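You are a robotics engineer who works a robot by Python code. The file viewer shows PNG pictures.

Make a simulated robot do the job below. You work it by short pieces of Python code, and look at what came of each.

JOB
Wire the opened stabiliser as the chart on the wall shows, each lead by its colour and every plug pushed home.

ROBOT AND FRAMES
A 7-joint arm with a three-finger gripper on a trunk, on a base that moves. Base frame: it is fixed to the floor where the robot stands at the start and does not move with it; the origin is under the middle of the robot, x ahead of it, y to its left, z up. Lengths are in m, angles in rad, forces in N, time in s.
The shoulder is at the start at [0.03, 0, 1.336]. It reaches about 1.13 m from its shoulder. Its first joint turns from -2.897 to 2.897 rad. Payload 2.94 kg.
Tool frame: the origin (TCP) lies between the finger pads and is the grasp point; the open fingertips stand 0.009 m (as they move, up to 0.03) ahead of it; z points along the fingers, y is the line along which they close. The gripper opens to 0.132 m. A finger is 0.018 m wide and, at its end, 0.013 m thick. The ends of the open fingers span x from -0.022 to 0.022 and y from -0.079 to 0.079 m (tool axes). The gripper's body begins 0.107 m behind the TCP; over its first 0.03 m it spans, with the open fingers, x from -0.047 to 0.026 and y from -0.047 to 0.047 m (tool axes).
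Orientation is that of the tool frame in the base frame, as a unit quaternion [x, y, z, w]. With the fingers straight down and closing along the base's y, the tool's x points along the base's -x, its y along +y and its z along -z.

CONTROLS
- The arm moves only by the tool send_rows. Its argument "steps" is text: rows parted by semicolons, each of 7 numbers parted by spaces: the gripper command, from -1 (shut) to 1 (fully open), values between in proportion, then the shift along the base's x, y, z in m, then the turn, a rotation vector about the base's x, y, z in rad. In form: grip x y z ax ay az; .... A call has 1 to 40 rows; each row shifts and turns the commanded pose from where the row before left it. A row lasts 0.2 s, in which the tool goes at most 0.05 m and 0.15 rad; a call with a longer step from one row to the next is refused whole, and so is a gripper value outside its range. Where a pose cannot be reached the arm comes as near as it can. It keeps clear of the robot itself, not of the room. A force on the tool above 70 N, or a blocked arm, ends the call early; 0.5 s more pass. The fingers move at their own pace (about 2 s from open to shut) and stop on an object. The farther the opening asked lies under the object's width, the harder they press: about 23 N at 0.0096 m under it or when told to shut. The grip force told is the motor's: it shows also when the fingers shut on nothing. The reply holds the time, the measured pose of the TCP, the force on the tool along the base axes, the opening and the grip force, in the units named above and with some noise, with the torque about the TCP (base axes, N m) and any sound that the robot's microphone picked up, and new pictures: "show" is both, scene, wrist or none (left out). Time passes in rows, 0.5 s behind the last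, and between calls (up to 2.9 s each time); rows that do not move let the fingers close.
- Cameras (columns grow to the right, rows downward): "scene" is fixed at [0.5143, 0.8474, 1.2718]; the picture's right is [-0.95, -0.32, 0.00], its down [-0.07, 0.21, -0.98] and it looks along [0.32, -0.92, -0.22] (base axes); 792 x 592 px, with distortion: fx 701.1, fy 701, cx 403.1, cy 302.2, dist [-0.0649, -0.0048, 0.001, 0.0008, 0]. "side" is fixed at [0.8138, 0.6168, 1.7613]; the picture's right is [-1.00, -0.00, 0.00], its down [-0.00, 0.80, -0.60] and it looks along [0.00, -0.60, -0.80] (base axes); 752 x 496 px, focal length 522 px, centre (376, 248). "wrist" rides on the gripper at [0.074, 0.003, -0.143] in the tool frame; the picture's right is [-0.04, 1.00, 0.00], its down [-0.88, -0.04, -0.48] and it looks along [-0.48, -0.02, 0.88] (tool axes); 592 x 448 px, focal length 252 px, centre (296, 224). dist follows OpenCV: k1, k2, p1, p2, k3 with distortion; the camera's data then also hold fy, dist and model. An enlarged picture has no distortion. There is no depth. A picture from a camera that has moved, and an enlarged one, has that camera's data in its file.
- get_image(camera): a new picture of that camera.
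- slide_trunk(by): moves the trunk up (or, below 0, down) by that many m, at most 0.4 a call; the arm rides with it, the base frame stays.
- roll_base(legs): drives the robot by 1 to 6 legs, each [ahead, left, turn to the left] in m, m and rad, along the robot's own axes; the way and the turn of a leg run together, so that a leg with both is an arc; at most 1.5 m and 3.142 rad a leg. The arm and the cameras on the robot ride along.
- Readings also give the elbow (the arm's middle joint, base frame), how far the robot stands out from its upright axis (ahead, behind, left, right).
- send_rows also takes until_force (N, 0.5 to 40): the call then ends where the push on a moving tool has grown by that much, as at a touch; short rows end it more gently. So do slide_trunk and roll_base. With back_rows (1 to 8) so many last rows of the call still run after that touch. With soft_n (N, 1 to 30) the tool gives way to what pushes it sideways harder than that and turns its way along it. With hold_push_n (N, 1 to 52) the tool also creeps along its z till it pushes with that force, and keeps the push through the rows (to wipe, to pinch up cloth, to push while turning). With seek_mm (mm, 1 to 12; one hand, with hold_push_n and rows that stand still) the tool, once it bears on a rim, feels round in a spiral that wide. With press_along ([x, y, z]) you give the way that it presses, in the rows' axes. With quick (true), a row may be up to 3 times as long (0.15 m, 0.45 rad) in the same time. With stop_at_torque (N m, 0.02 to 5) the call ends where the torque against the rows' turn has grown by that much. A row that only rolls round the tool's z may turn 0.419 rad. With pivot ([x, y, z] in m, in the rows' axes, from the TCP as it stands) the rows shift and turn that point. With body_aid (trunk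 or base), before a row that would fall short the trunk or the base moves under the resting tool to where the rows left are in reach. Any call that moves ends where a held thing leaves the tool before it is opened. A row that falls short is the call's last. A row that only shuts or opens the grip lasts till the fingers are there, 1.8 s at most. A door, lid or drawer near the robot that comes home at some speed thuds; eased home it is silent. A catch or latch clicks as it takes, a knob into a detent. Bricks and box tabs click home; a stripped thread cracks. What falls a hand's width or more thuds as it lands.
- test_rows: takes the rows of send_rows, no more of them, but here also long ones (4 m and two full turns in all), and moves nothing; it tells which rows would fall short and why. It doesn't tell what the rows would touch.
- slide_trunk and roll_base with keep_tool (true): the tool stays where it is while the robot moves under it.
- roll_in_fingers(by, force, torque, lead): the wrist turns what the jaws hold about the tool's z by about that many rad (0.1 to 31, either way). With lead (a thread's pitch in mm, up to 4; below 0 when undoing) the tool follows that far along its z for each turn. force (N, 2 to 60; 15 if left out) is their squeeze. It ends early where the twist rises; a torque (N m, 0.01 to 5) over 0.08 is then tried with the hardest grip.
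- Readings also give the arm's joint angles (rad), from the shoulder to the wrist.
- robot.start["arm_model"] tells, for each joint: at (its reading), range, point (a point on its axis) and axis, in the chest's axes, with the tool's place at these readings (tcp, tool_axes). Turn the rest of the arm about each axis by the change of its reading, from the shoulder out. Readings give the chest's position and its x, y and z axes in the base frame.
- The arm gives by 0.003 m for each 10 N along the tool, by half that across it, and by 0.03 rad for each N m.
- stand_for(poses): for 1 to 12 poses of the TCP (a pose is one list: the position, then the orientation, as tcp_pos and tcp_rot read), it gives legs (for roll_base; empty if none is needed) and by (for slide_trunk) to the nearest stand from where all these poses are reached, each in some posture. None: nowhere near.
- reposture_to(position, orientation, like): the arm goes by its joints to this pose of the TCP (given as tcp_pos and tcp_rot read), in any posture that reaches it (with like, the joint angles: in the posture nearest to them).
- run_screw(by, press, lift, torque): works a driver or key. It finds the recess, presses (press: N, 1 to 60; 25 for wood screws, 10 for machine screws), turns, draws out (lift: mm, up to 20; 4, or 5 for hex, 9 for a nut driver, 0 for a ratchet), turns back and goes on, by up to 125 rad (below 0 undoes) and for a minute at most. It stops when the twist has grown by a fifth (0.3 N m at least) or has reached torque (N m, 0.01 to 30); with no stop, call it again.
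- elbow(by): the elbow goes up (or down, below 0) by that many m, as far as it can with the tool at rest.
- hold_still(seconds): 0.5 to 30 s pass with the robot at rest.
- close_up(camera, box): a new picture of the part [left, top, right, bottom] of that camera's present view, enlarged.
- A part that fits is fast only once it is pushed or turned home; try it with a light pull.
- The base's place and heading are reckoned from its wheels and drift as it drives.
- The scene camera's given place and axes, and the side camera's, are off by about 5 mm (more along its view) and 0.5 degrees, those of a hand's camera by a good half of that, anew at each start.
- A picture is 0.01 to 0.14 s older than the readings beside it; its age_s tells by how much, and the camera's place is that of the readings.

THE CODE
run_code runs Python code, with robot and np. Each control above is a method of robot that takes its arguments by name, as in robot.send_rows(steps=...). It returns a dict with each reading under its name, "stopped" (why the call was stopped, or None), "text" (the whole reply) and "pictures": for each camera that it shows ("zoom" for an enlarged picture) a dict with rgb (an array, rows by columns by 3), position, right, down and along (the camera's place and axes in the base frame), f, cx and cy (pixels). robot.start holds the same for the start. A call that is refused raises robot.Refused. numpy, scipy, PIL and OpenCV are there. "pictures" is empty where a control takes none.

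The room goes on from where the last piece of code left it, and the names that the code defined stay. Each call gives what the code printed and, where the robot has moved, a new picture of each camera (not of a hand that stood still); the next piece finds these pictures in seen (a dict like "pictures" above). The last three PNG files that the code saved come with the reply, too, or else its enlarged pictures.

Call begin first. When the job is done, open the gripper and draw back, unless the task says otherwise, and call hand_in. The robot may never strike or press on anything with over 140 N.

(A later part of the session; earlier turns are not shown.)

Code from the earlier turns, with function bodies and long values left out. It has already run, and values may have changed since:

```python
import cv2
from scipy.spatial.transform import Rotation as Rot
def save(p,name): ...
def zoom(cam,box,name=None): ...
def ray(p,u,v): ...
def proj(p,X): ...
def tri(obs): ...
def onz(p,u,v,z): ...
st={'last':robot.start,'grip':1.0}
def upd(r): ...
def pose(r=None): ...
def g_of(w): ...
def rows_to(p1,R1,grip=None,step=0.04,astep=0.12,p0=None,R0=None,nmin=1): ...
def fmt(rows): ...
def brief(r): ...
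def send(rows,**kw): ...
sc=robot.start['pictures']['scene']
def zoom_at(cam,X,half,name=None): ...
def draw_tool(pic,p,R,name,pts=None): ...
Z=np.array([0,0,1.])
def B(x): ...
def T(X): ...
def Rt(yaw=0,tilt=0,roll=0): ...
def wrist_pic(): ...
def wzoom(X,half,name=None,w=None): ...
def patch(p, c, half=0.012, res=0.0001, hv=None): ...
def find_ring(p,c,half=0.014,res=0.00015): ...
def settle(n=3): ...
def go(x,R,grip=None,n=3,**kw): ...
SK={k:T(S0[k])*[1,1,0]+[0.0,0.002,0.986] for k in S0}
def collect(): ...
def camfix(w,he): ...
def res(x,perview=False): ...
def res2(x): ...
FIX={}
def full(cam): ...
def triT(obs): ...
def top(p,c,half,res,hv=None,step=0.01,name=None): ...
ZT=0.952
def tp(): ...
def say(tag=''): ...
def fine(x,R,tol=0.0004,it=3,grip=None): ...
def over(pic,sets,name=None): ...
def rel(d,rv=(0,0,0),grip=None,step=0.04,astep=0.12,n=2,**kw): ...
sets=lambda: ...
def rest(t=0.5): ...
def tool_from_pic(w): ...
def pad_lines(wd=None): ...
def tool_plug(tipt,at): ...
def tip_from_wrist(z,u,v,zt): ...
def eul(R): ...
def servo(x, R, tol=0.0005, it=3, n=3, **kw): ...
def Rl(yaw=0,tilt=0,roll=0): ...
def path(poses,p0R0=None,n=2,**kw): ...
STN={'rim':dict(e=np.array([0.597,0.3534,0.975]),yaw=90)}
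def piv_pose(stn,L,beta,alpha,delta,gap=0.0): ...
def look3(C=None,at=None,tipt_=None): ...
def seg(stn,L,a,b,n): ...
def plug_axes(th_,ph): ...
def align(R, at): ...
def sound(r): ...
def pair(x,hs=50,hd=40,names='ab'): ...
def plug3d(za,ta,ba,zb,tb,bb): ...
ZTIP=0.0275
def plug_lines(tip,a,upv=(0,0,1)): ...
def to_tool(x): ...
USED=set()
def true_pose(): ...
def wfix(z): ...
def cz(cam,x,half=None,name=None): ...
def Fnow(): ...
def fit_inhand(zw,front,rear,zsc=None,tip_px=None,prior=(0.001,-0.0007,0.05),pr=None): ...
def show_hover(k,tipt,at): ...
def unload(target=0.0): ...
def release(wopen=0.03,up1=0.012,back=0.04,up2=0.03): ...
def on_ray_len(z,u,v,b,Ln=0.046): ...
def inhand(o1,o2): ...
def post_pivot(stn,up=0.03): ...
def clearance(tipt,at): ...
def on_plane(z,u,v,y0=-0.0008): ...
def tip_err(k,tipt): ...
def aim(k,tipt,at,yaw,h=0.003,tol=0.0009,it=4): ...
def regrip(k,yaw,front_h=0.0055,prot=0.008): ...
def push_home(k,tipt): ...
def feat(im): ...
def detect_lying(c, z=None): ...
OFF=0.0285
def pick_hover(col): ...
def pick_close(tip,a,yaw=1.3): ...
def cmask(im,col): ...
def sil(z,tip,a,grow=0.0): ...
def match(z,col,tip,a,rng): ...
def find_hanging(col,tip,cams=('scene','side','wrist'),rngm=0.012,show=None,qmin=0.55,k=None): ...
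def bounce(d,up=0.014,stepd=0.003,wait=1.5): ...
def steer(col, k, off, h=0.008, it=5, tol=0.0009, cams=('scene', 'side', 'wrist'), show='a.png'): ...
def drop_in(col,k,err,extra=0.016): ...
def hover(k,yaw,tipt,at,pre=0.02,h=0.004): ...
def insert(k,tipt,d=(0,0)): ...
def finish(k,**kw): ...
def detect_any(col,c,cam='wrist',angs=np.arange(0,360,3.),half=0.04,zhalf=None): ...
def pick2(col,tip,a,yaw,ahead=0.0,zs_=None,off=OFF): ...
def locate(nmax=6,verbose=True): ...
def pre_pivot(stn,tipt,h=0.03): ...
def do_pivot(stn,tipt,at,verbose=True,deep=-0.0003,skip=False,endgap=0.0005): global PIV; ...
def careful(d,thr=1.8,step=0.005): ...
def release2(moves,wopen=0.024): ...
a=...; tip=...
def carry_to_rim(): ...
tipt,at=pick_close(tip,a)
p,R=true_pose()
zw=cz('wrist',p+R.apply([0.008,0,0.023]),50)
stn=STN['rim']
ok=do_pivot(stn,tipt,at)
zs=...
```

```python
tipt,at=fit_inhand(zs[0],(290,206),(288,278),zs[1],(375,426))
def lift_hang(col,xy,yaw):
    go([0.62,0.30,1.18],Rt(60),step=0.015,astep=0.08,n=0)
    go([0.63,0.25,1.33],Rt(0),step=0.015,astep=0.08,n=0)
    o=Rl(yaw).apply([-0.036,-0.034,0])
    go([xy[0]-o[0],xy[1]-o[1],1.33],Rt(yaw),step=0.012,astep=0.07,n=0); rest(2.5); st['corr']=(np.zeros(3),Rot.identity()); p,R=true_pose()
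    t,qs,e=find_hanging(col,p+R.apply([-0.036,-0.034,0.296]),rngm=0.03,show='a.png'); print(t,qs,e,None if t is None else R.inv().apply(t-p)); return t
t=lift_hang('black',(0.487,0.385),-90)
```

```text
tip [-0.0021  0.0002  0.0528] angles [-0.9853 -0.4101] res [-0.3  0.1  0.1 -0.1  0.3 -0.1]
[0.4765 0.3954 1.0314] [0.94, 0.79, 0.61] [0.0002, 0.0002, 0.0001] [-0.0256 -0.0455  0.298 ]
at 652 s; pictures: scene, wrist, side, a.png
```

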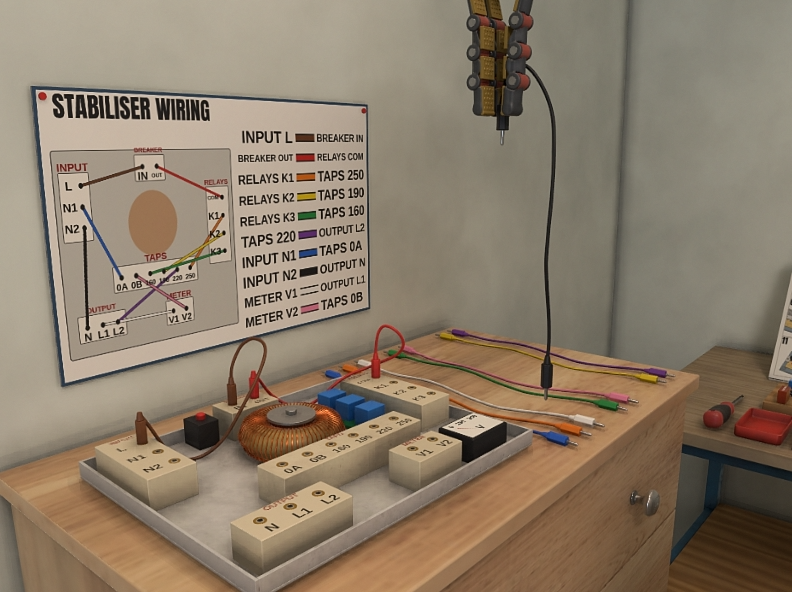

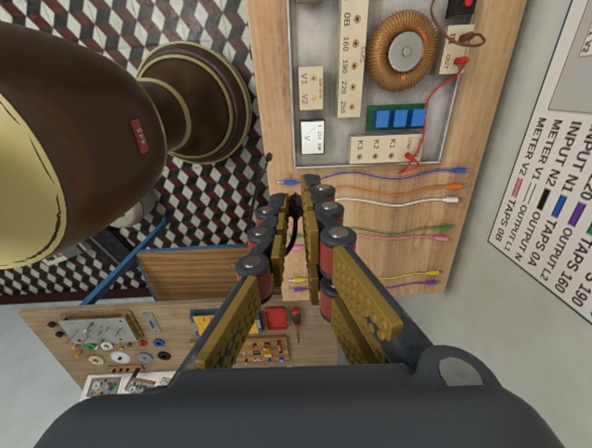

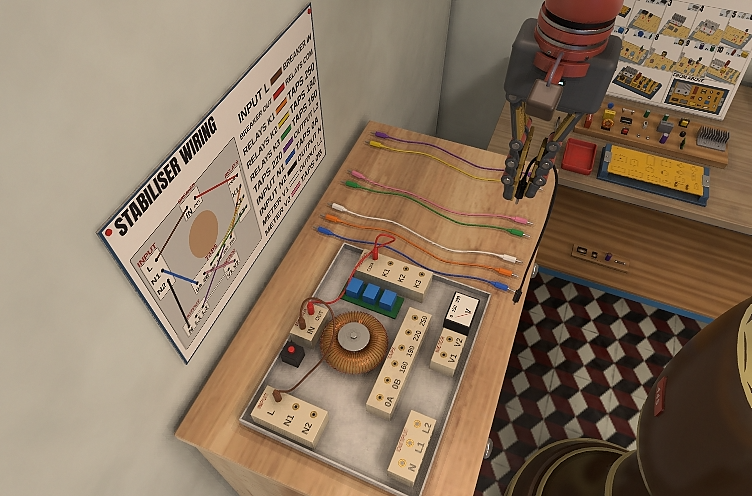

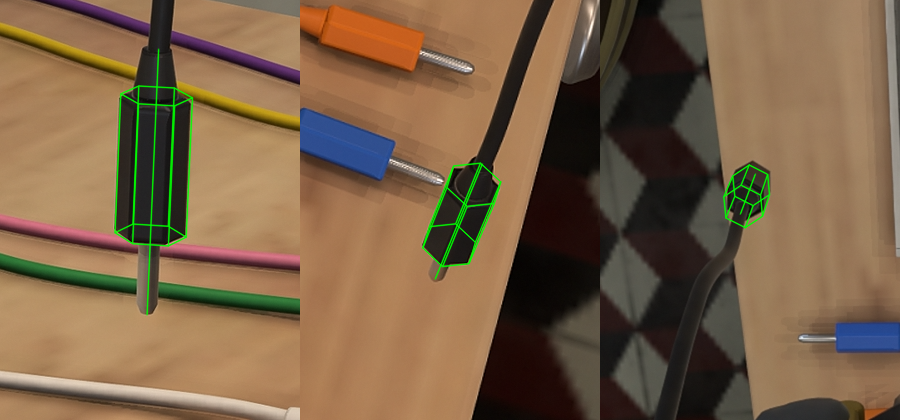

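```python
def lay(t,xy,dirn,zs_=None,L_=0.10):
    zs_=ZT if zs_ is None else zs_
    rel([xy[0]-t[0],xy[1]-t[1],0],step=0.006,n=0); rel([0,0,zs_-t[2]],step=0.008,n=0)
    d=np.array([dirn[0],dirn[1],0.]); d/=np.linalg.norm(d)
    rel(d*L_+[0,0,-0.05],step=0.008,n=0)
lay(t,(0.481,0.385),(0.02,1))
go([0.535,0.62,1.14],Rt(-106),step=0.008,astep=0.06,n=0)
hover('N',-106,tipt,at); zs=show_hover('N',tipt,at)
```

```text
locate 5 d mm [-0.6 -0.3  0. ] rot deg [-0.01 -0.04 -0.09] rms 0.15
tip err mm [0.1 0.1 4.5] F [ 0.1 -0.2 -0.4] iters 1
at 671 s; pictures: scene, wrist, side, a.png
```

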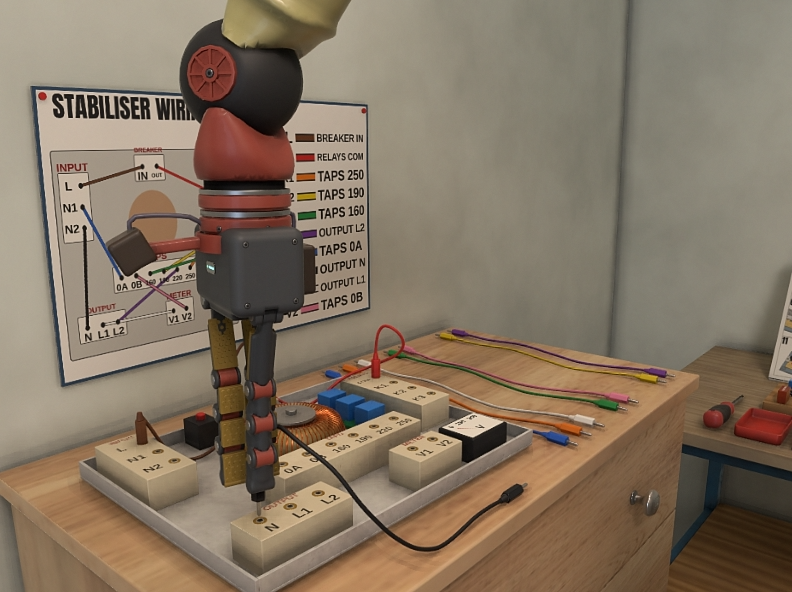

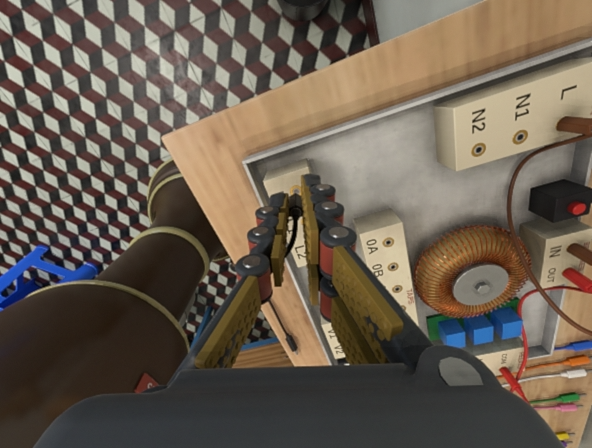

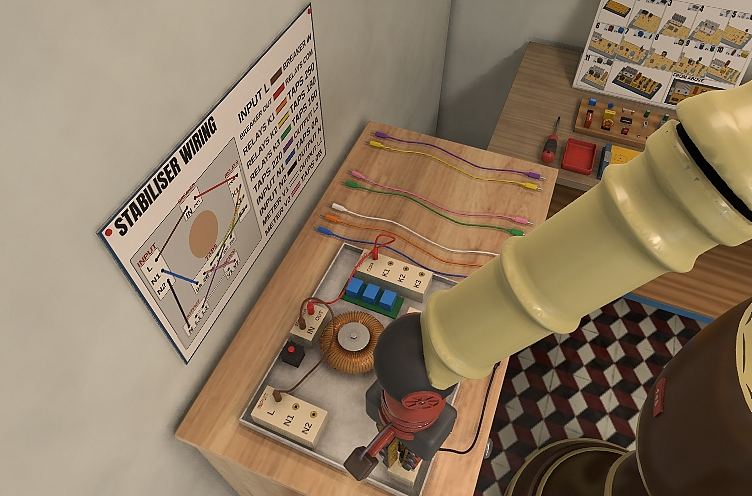

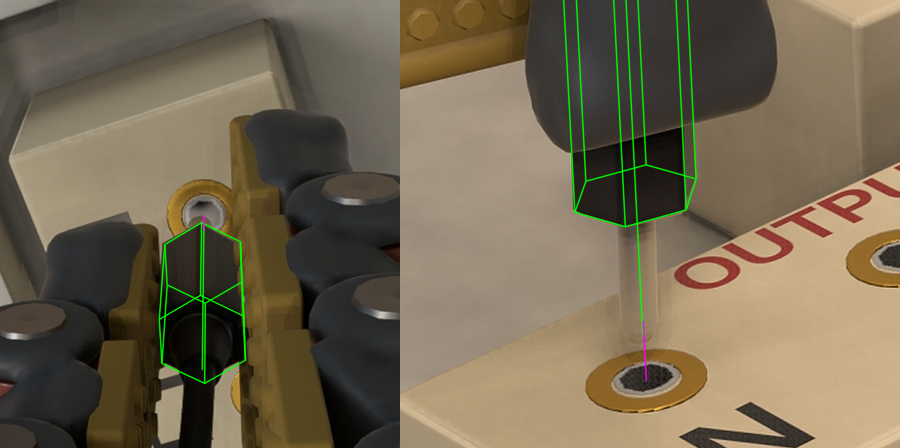

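```python
def away(up1=0.012,back=0.04,up2=0.03,sgn=1):
    p,R=tp(); ex=R.apply([1,0,0]); ex[2]=0; ex/=np.linalg.norm(ex)
    return [[0,0,up1],sgn*ex*back+Z*up2]
ok=insert('N',tipt)
if ok: ok=release2(away()+[[0,0,0.05]]); USED.add('N')
z2=cz('scene',[0.53,0.58,1.0],190,'a.png')
c=T(onz(camfix(sc,FIX['scene']),513,493,ZT+0.005)); print(c)
if ok:
    go([0.56,0.66,1.18],Rt(-60),step=0.025,n=0,grip=g_of(0.02)); go([0.50,0.45,1.15],Rt(60),step=0.025,n=0)
    go([c[0],c[1],1.03],Rt(85),step=0.02); st['corr']=(np.zeros(3),Rot.identity()); locate()
    tip,a,yaw,q,zz=detect_any('black',c,'wrist',np.arange(50,130,3.),half=0.03); print(tip,yaw,q); over(zz,[(plug_lines(tip,a),(0,255,0))],'b.png')
```

```text
entered [ 0.1  0.4 -3. ] [ 0.4 -0.3  2.5] None
3.4mm [-0.6 -0.5  2.9] | 4.9mm [-1.2 -1.5  6.9] | 6.0mm [-0.4 -1.3  9.2] | 7.1mm [-0.5 -0.5  7.6] SNAP | 9.6mm [-0.4 -0.2  9.3] | 9.7mm [-1.4 -0.3 14.5]
tip now [ -0.4   0.7 -13.9] ['heard: snap'] None
unloaded F [ 1.6  1.1 -0.2] [0.558  0.6896 1.033 ]
released t 690.3 uvz [0.5684 0.727  1.1246] yaw/tilt/roll -106.4 -0.9 -0.3 F [ 0.   0.4 -1.1] w 0.0243 gf 0.0 
[0.4711 0.4583 0.957 ]
locate 6 d mm [-0.9 -0.4 -0.6] rot deg [-0.03 -0.01  0.01] rms 0.14
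[0.4712 0.4332 0.957 ] 89.0 0.8601379310344828
at 699 s; pictures: scene, wrist, side, a.png, b.png
```

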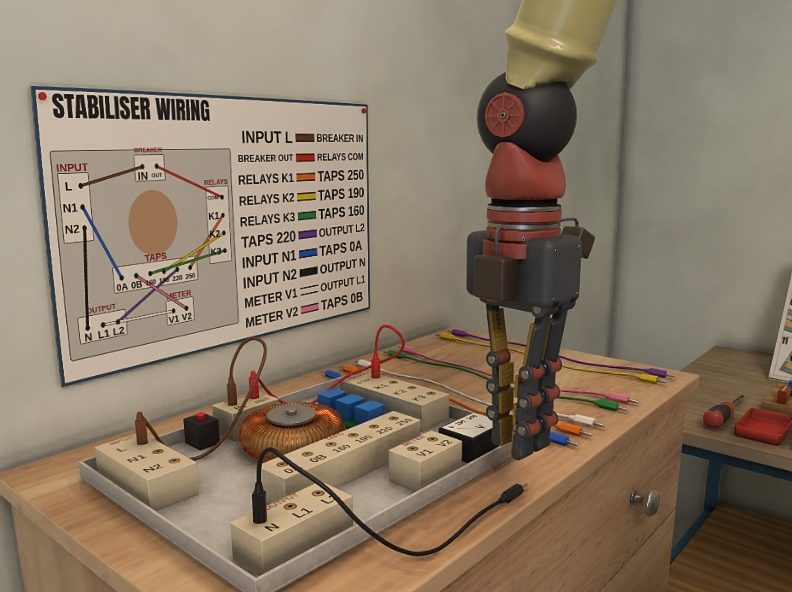

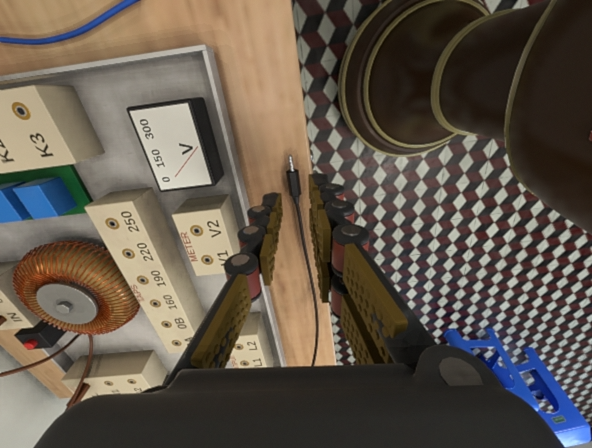

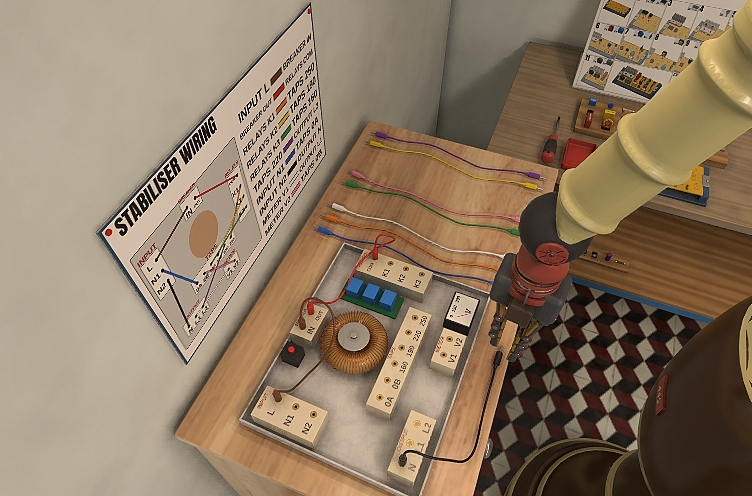

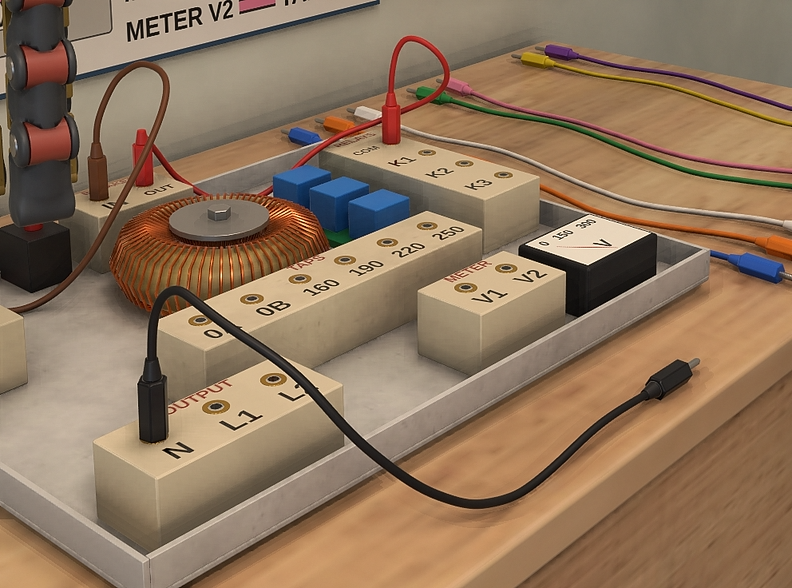

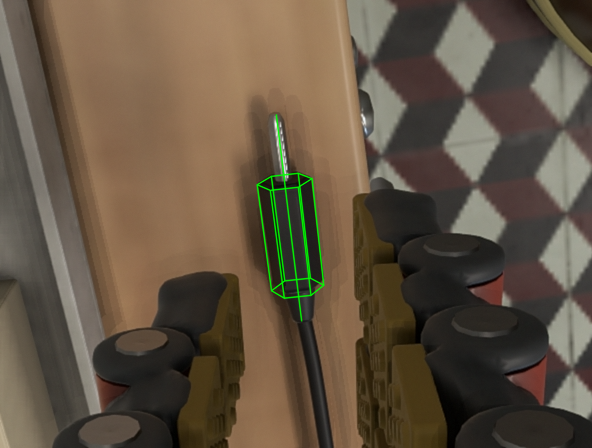

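```python
tipt,at=pick2('black',tip,a,yaw,off=0.0285)
STN['met']=dict(e=np.array([0.549,0.5232,0.9935]),yaw=90)
stn=STN['met']
go([0.50,0.47,1.08],Rt(90),step=0.01,n=0)
go([0.56,0.47,1.10],Rt(90,20),step=0.01,astep=0.06,n=0)
pre_pivot(stn,tipt); print(st['last']['joint angles'])
p,R=st['true']; zw=cz('wrist',p+R.apply([0.012,0,0.023]),70); 
over(zw,[(tool_plug(tipt,at),(0,255,0)),([[np.array([0.528,0.5232,0.9935]),np.array([0.568,0.5232,0.9935])]],(255,0,255))],'a.png')
z2=cz('scene',[0.54,0.58,1.01],130,'b.png')
```

```text
before closing: tip in tool [0.0264 0.0255 0.0266] yaw 98.0 q 0.67 F [-7.2  3.3  4.5]
corrected [ 0.0565 -0.0364  0.0235] [0.2 0.  0.8]
picked t 708.4 uvz [0.4753 0.4373 1.0072] yaw/tilt/roll 89.3 -0.2 1.2 F [-0.1 -0.4  0.1] w 0.0094 gf 7.4 
locate 8 d mm [0.4 2.  0.6] rot deg [ 0.   -0.01 -0.04] rms 0.23
[0.161, 0.274, 0.855, 1.56, 1.096, 1.0, -2.611]
at 715 s; pictures: scene, wrist, side, a.png, b.png
```

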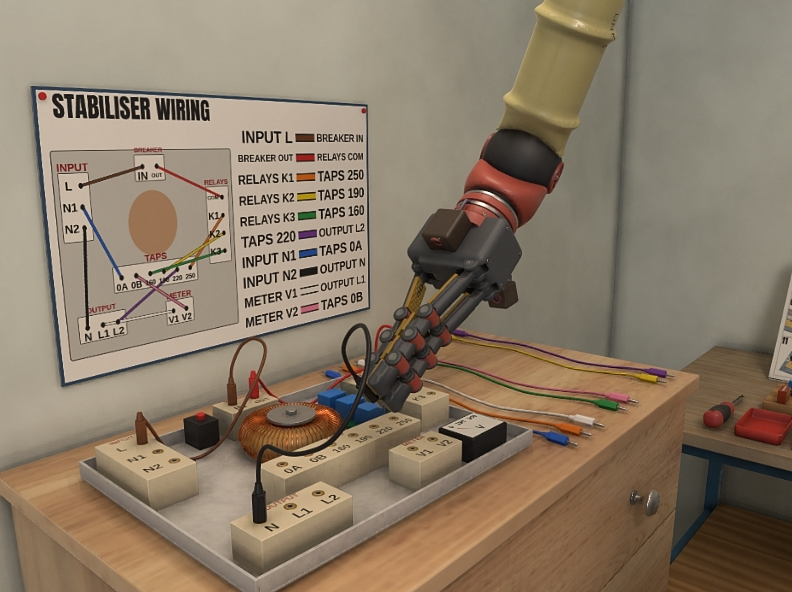

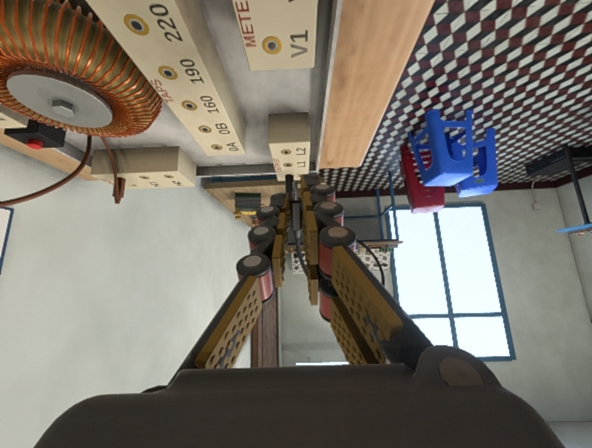

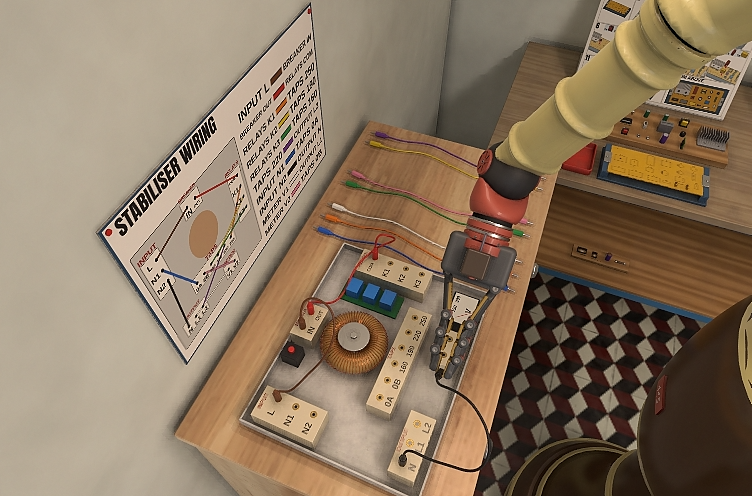

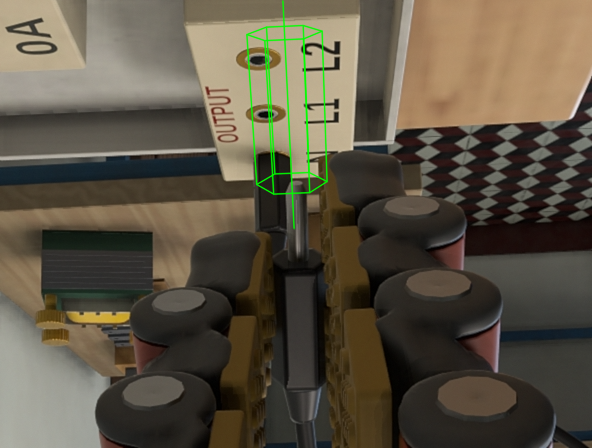

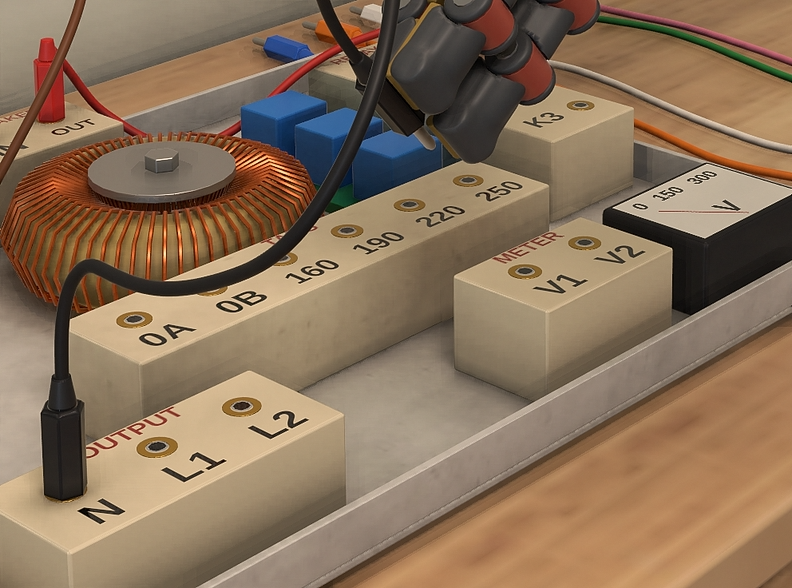

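```python
def detect_any(col,c,cam='wrist',angs=np.arange(0,360,3.),half=0.04,zhalf=None,rng=None):
    zz=cz(cam,c,zhalf or {'wrist':70,'side':50}[cam]); res=0.0003; im=patch(zz,c,half,res); m=cmask(im,col); n=(im.shape[0]-1)//2
    yy,xx=np.mgrid[:im.shape[0],:im.shape[1]]; pen=np.where(np.hypot(yy-n,xx-n)*res>(rng or 1),-1e6,0).astype(np.float32)
    def kern(yaw):
        a=-np.array([np.cos(np.radians(yaw)),np.sin(np.radians(yaw))]); b=np.array([-a[1],a[0]])
        px=lambda s_,w_:np.round((np.array([90,90])-(a*s_+b*w_)[::-1]/res)*8).astype(np.int32)
        k=np.zeros((181,181),np.float32)
        poly=lambda P,v:cv2.fillConvexPoly(k,np.array([px(*q) for q in P]),v,8,3)
        poly([(0.018,0.008),(0.018,-0.008),(-0.019,-0.008),(-0.019,0.008)],-1)
        poly([(0.012,0.0055),(0.012,-0.0055),(-0.012,-0.0055),(-0.012,0.0055)],1); poly([(-0.012,0.0036),(-0.012,-0.0036),(-0.020,-0.0025),(-0.020,0.0025)],1)
        return k
    def run(angs):
        best=None
        for yaw in angs:
            k=kern(yaw); s_=cv2.filter2D(m,-1,k,borderType=cv2.BORDER_CONSTANT)+pen; y,x=np.unravel_index(s_.argmax(),s_.shape)
            if best is None or s_[y,x]>best[0]: best=(s_[y,x],x,y,yaw,(k>0).sum())
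        return best
    best=run(angs); best=run(best[3]+np.arange(-3,3.1,1))
    s_,x,y,yaw,A=best; yaw=(yaw+180)%360-180; cen=np.array([c[0]-(y-n)*res,c[1]-(x-n)*res,c[2]]); a=-np.array([np.cos(np.radians(yaw)),np.sin(np.radians(yaw)),0])
    return cen+a*0.026,a,yaw,s_/A,zz
def pick2(col,tip,a,yaw,ahead=0.0,zs_=None,off=OFF):
    zs_=ZT if zs_ is None else zs_
    cen=tip-a*0.026; R1=Rl(yaw); ex=R1.apply([1,0,0])
    def tgt(cen,h): return cen+a*0.026-R1.apply([off,-0.0007,0])+Z*(zs_+ZTIP-cen[2]+h)
    def det():
        true_pose(); t2,a2,y2,q,zz=detect_any(col,cen,'wrist',yaw+np.arange(-9,10,3.),zhalf=50,rng=0.005); c2=t2-a2*0.026
        if q<0.55: save(over(zz,[(plug_lines(t2,a2),(0,255,0))]),'c.png'); raise RuntimeError('poor match %.2f'%q)
        return c2,y2,q,zz
    servo(tgt(cen,0.012)+ex*ahead,R1,step=0.005,it=1); servo(tgt(cen,0.003)+ex*ahead,R1,step=0.004,it=1)
    if ahead: rel(-ex*ahead,step=0.003,n=2)
    cen,y2,q,zz=det(); d=tgt(cen,0.003)-st['true'][0]; d[2]=0
    if np.linalg.norm(d)>0.0008: rel(d,n=2)
    r=rel([0,0,-0.008],step=0.001,n=0,until_force=2.0)
    if not r['stopped']: print('NO TOUCH')
    settle(2); cen,y2,q,zz=det(); tt=to_tool(cen+a*0.026); print('before closing: tip in tool',tt,'yaw',y2,'q %.2f'%q,'F',np.round(Fnow(),1))
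    if abs(tt[0]-off)>0.0013 or abs(tt[1]+0.0007)>0.002:
        rel(R1.apply([tt[0]-off,tt[1]+0.0007,0]),n=3); cen,y2,q,zz=det(); tt=to_tool(cen+a*0.026); print('corrected',tt,np.round(Fnow(),1))
    send([[g_of(0.0055),0,0,0,0,0,0]]*5); rel([0,0,0.025],step=0.008,n=2); say('picked')
    return np.array([tt[0],-0.0007,np.clip(tt[2],0.0225,0.026)]),np.array([1.,0,0])
go([0.50,0.47,1.08],Rt(90,10),step=0.01,astep=0.07,n=0)
go([0.486,0.455,1.00],Rt(88),step=0.008,astep=0.07,n=2); st['corr']=(np.zeros(3),Rot.identity()); locate()
r=rel([0,0,-0.025],step=0.002,n=0,until_force=2.0); say()
send([[g_of(0.02),0,0,0,0,0,0]]*3); rel([0,0,0.012],n=2); p,R=true_pose()
tip,a,yaw,q,zz=detect_any('black',np.r_[p[:2],ZT+0.005]+[0,0.003,0],'wrist',88+np.arange(-15,16,3.),zhalf=50,rng=0.007); print(tip,yaw,q)
over(zz,[(plug_lines(tip,a),(0,255,0))],'a.png')
```

```text
locate 6 d mm [-1.7  0.   0.4] rot deg [-0.03  0.02  0.04] rms 0.22
 t 724.4 uvz [0.4848 0.4536 0.9831] yaw/tilt/roll 88.0 0.1 0.1 F [-1.2 -0.5  1.7] w 0.0088 gf 7.5 STOP: stopped in row 11: the force on the tool changed by as much as was asked; the commanded pose now lies on the row's line, as far along as the tool got
[0.4835 0.4366 0.957 ] 92.0 0.759812050856827
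at 727 s; pictures: scene, wrist, side, a.png
```

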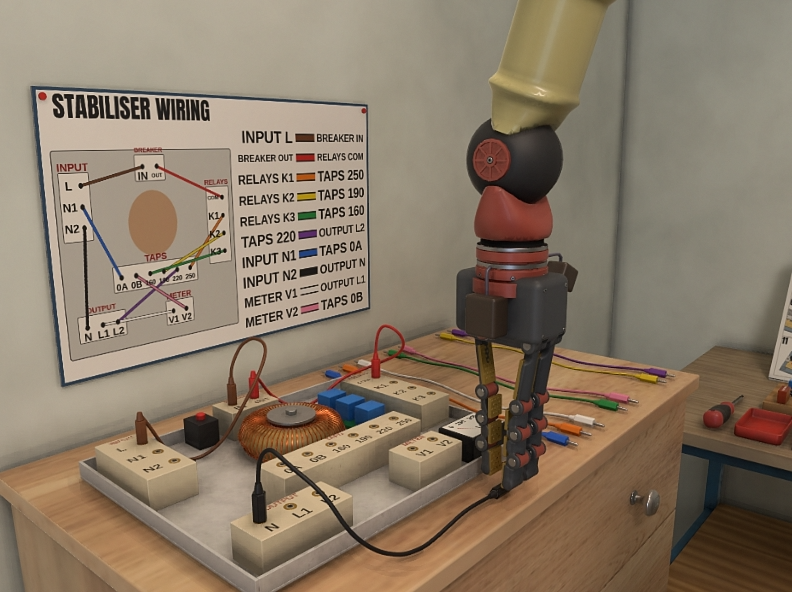

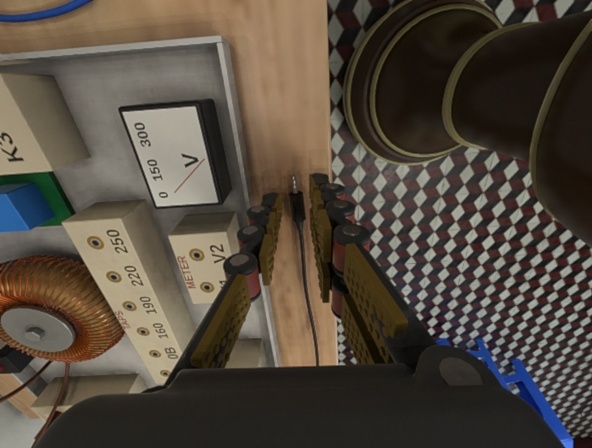

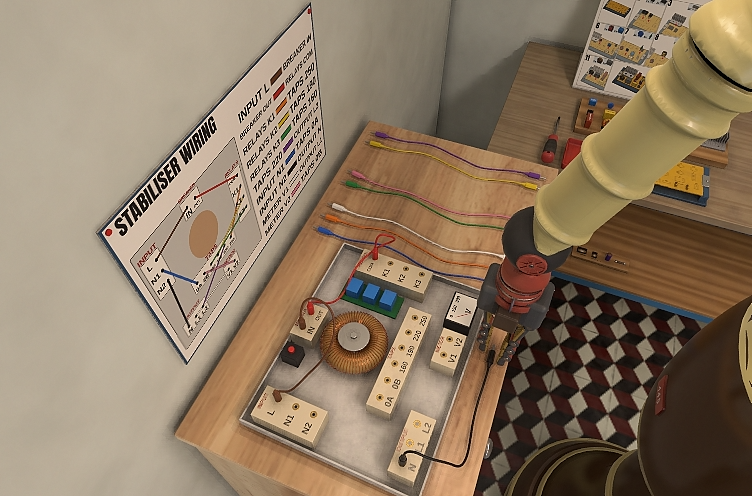

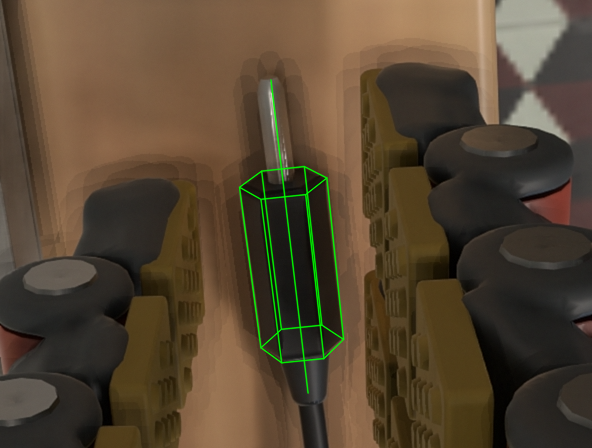

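```python
tipt,at=pick2('black',tip,a,yaw,off=0.0285)
go([0.50,0.47,1.08],Rt(90),step=0.01,n=0)
go([0.56,0.47,1.10],Rt(90,20),step=0.01,astep=0.06,n=0)
pre_pivot(stn,tipt,h=0.015)
p,R=st['true']; zw=cz('wrist',p+R.apply([0.012,0,0.023]),70); 
over(zw,[(tool_plug(tipt,at),(0,255,0)),([[np.array([0.528,0.5232,0.9935]),np.array([0.568,0.5232,0.9935])]],(255,0,255))],'a.png')
```

```text
before closing: tip in tool [0.0293 0.0002 0.0223] yaw 92.0 q 0.61 F [0.5 0.  1.3]
picked t 735.0 uvz [0.4847 0.4656 1.0037] yaw/tilt/roll 91.9 -0.0 0.2 F [-0.1  0.2  0.1] w 0.0117 gf 11.3 
locate 6 d mm [-0.4  1.6  0.7] rot deg [-0.06  0.03  0.02] rms 0.23
at 741 s; pictures: scene, wrist, side, a.png
```

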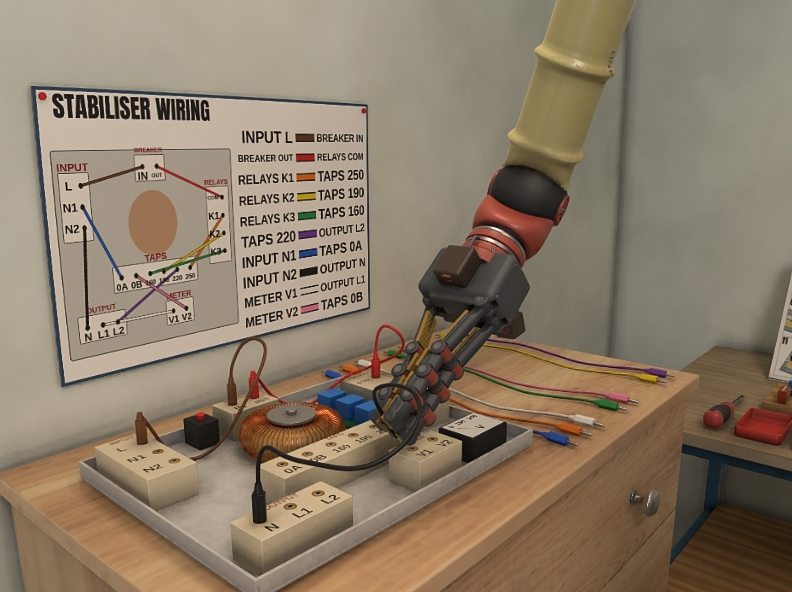

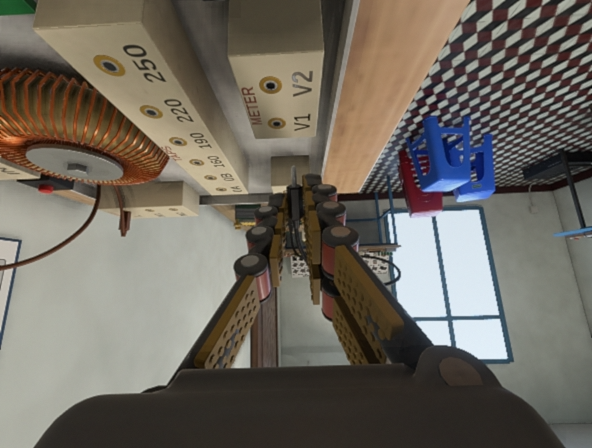

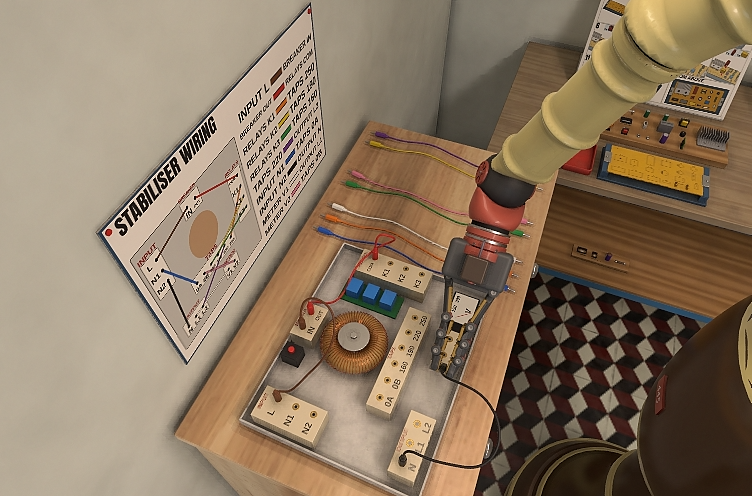

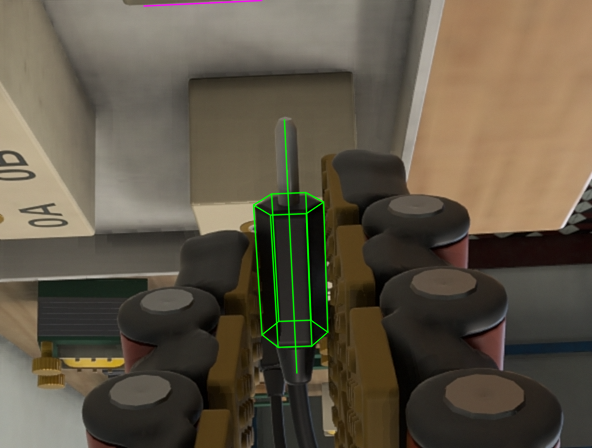

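```python
ok=do_pivot(stn,tipt,at)
if ok: zs=post_pivot(stn)
```

```text
start err [ 0.9 -0.7  0.2] F [ 0.5 -0.2 -0.5] | 20: err [-1.1  2.3 -0.4] F [-0.6  4.9  0.5] w 0.0117 | 42: err [-1.   0.1 -1.3] F [ 0.1  1.7 -0.5] w 0.0100 | 66: err [ 0.9  0.9 -1.5] F [-0.2  2.3 -0.4] w 0.0100 | 90: err [-0.   0.5  0.7] F [-0.6  2.2  1.3] w 0.0100
 t 756.1 uvz [0.5503 0.5312 1.0684] yaw/tilt/roll 89.8 -0.1 0.6 F [ 0.   0.3 -0.4] w 0.01 gf 22.5 
locate 7 d mm [-2.3 -1.3  0.2] rot deg [0.   0.09 0.05] rms 0.31
at 756 s; pictures: scene, wrist, side, a.png, b.png
```

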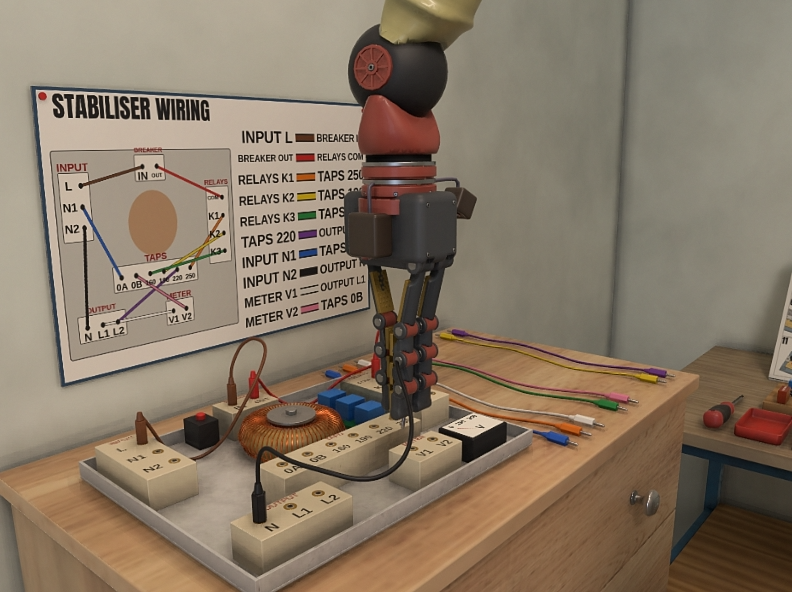

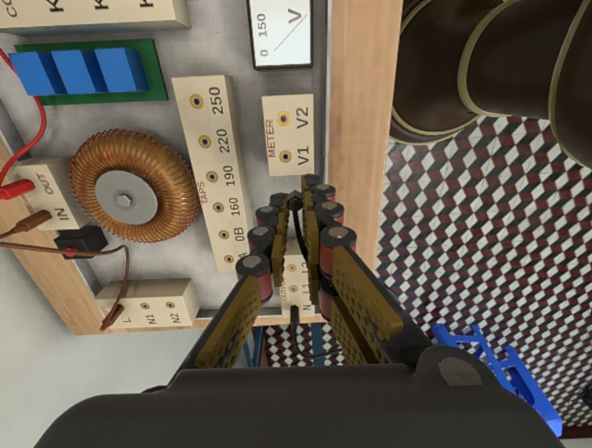

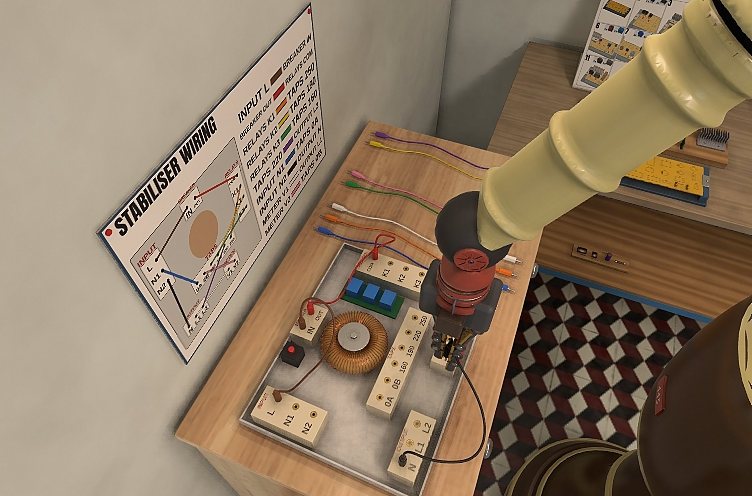

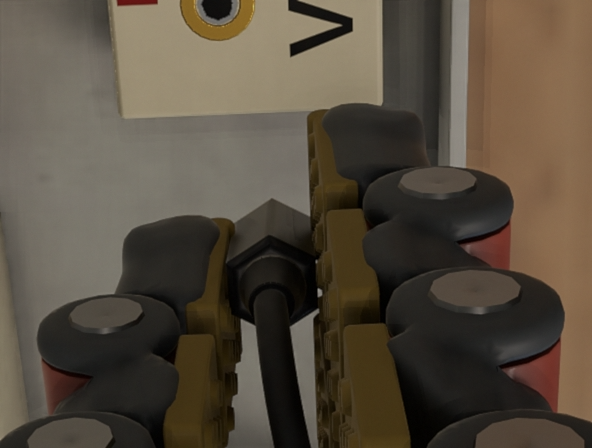

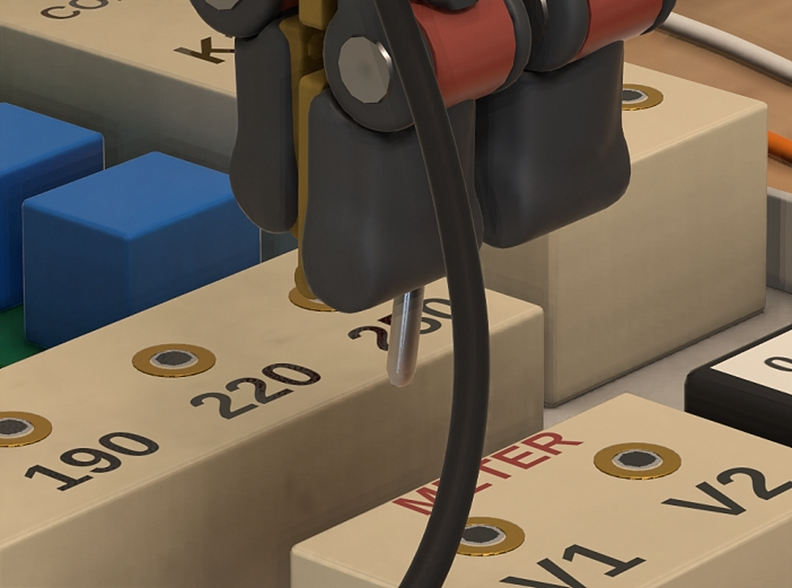

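```python
tipt,at=fit_inhand(zs[0],(273,198),(271,233),zs[1],(399,386)); clearance(tipt,at)
go([0.47,0.56,1.13],Rt(60),step=0.01,astep=0.06,n=0)
go([0.43,0.70,1.15],Rt(-10),step=0.01,astep=0.06,n=0)
go([0.50,0.82,1.15],Rt(-70),step=0.01,astep=0.06,n=0); say()
s1=full('scene')
go([0.63,0.80,1.14],Rt(-120),step=0.01,astep=0.06,n=2); say(); print(st['last']['joint angles'])
save(s1,'a.png')
```

```text
tip [ 0.0009 -0.0003  0.0448] angles [-11.334   -0.0704] res [ 0.1 -0.3 -0.   0.1 -0.3  0.2]
lead above front face 6.2 mm, beside axis 17.5
trail above front face -2.5 mm, beside axis -25.6
thumb- above front face 0.1 mm, beside axis -12.9
 t 767.8 uvz [0.5013 0.8206 1.1514] yaw/tilt/roll -70.1 0.4 -0.2 F [0.4 0.3 0.7] w 0.01 gf 22.4 
 t 771.3 uvz [0.6293 0.8004 1.1378] yaw/tilt/roll -120.0 -0.3 -0.1 F [-0.   0.2 -0.1] w 0.01 gf 22.5 
[-0.569, 0.578, 0.363, 1.274, 0.005, 0.916, 2.662]
at 772 s; pictures: scene, wrist, side, a.png
```

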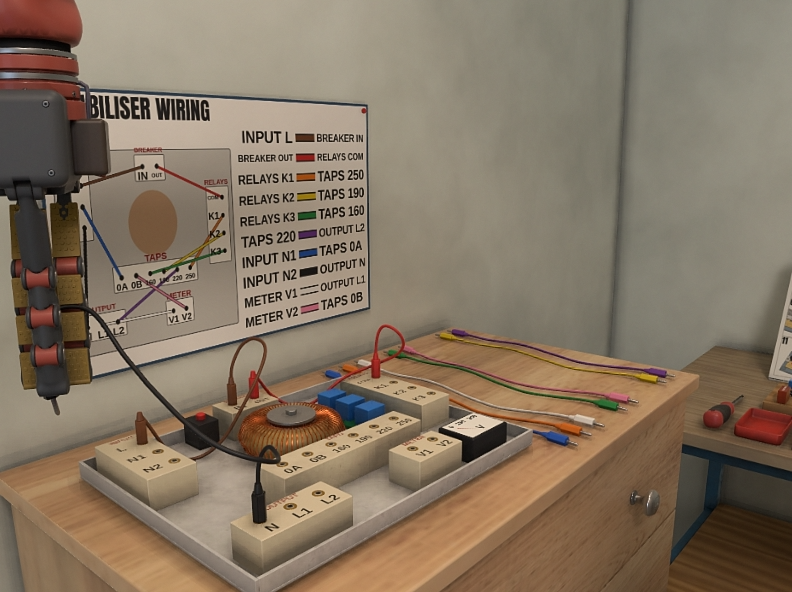

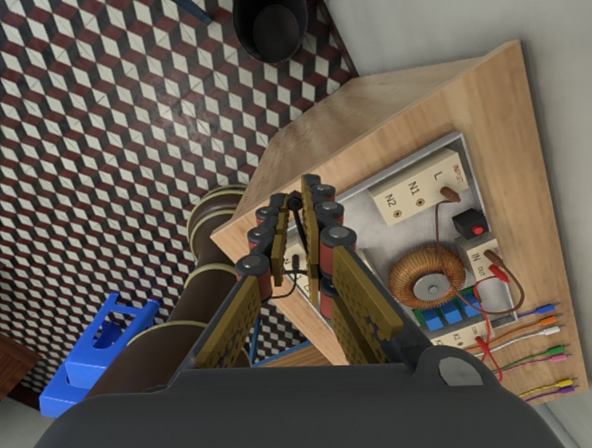

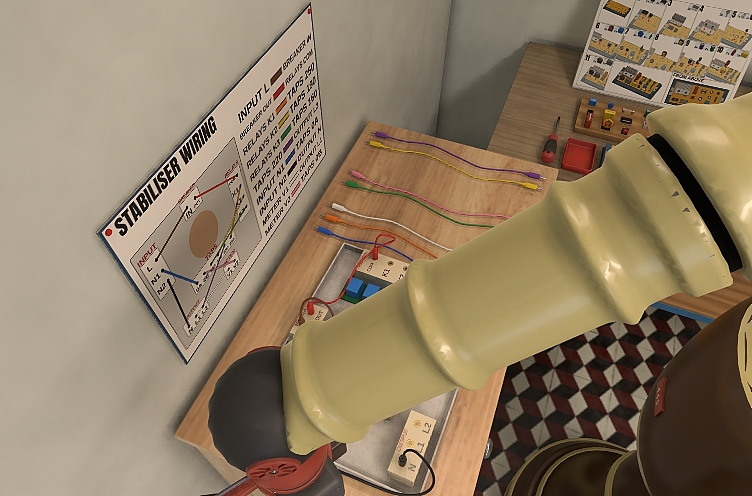

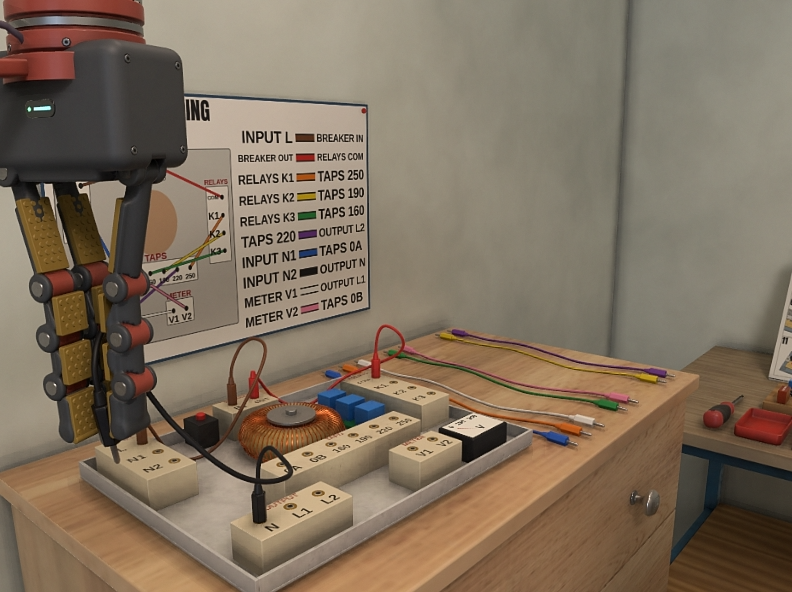

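```python
hover('N2',-120,tipt,at); zs=show_hover('N2',tipt,at)
```

```text
locate 5 d mm [-0.1  0.6  0.4] rot deg [-0.02 -0.01 -0.06] rms 0.13
tip err mm [ 0.2 -0.5  3.5] F [ 0.3  0.1 -0.2] iters 1
at 782 s; pictures: scene, wrist, side, a.png
```

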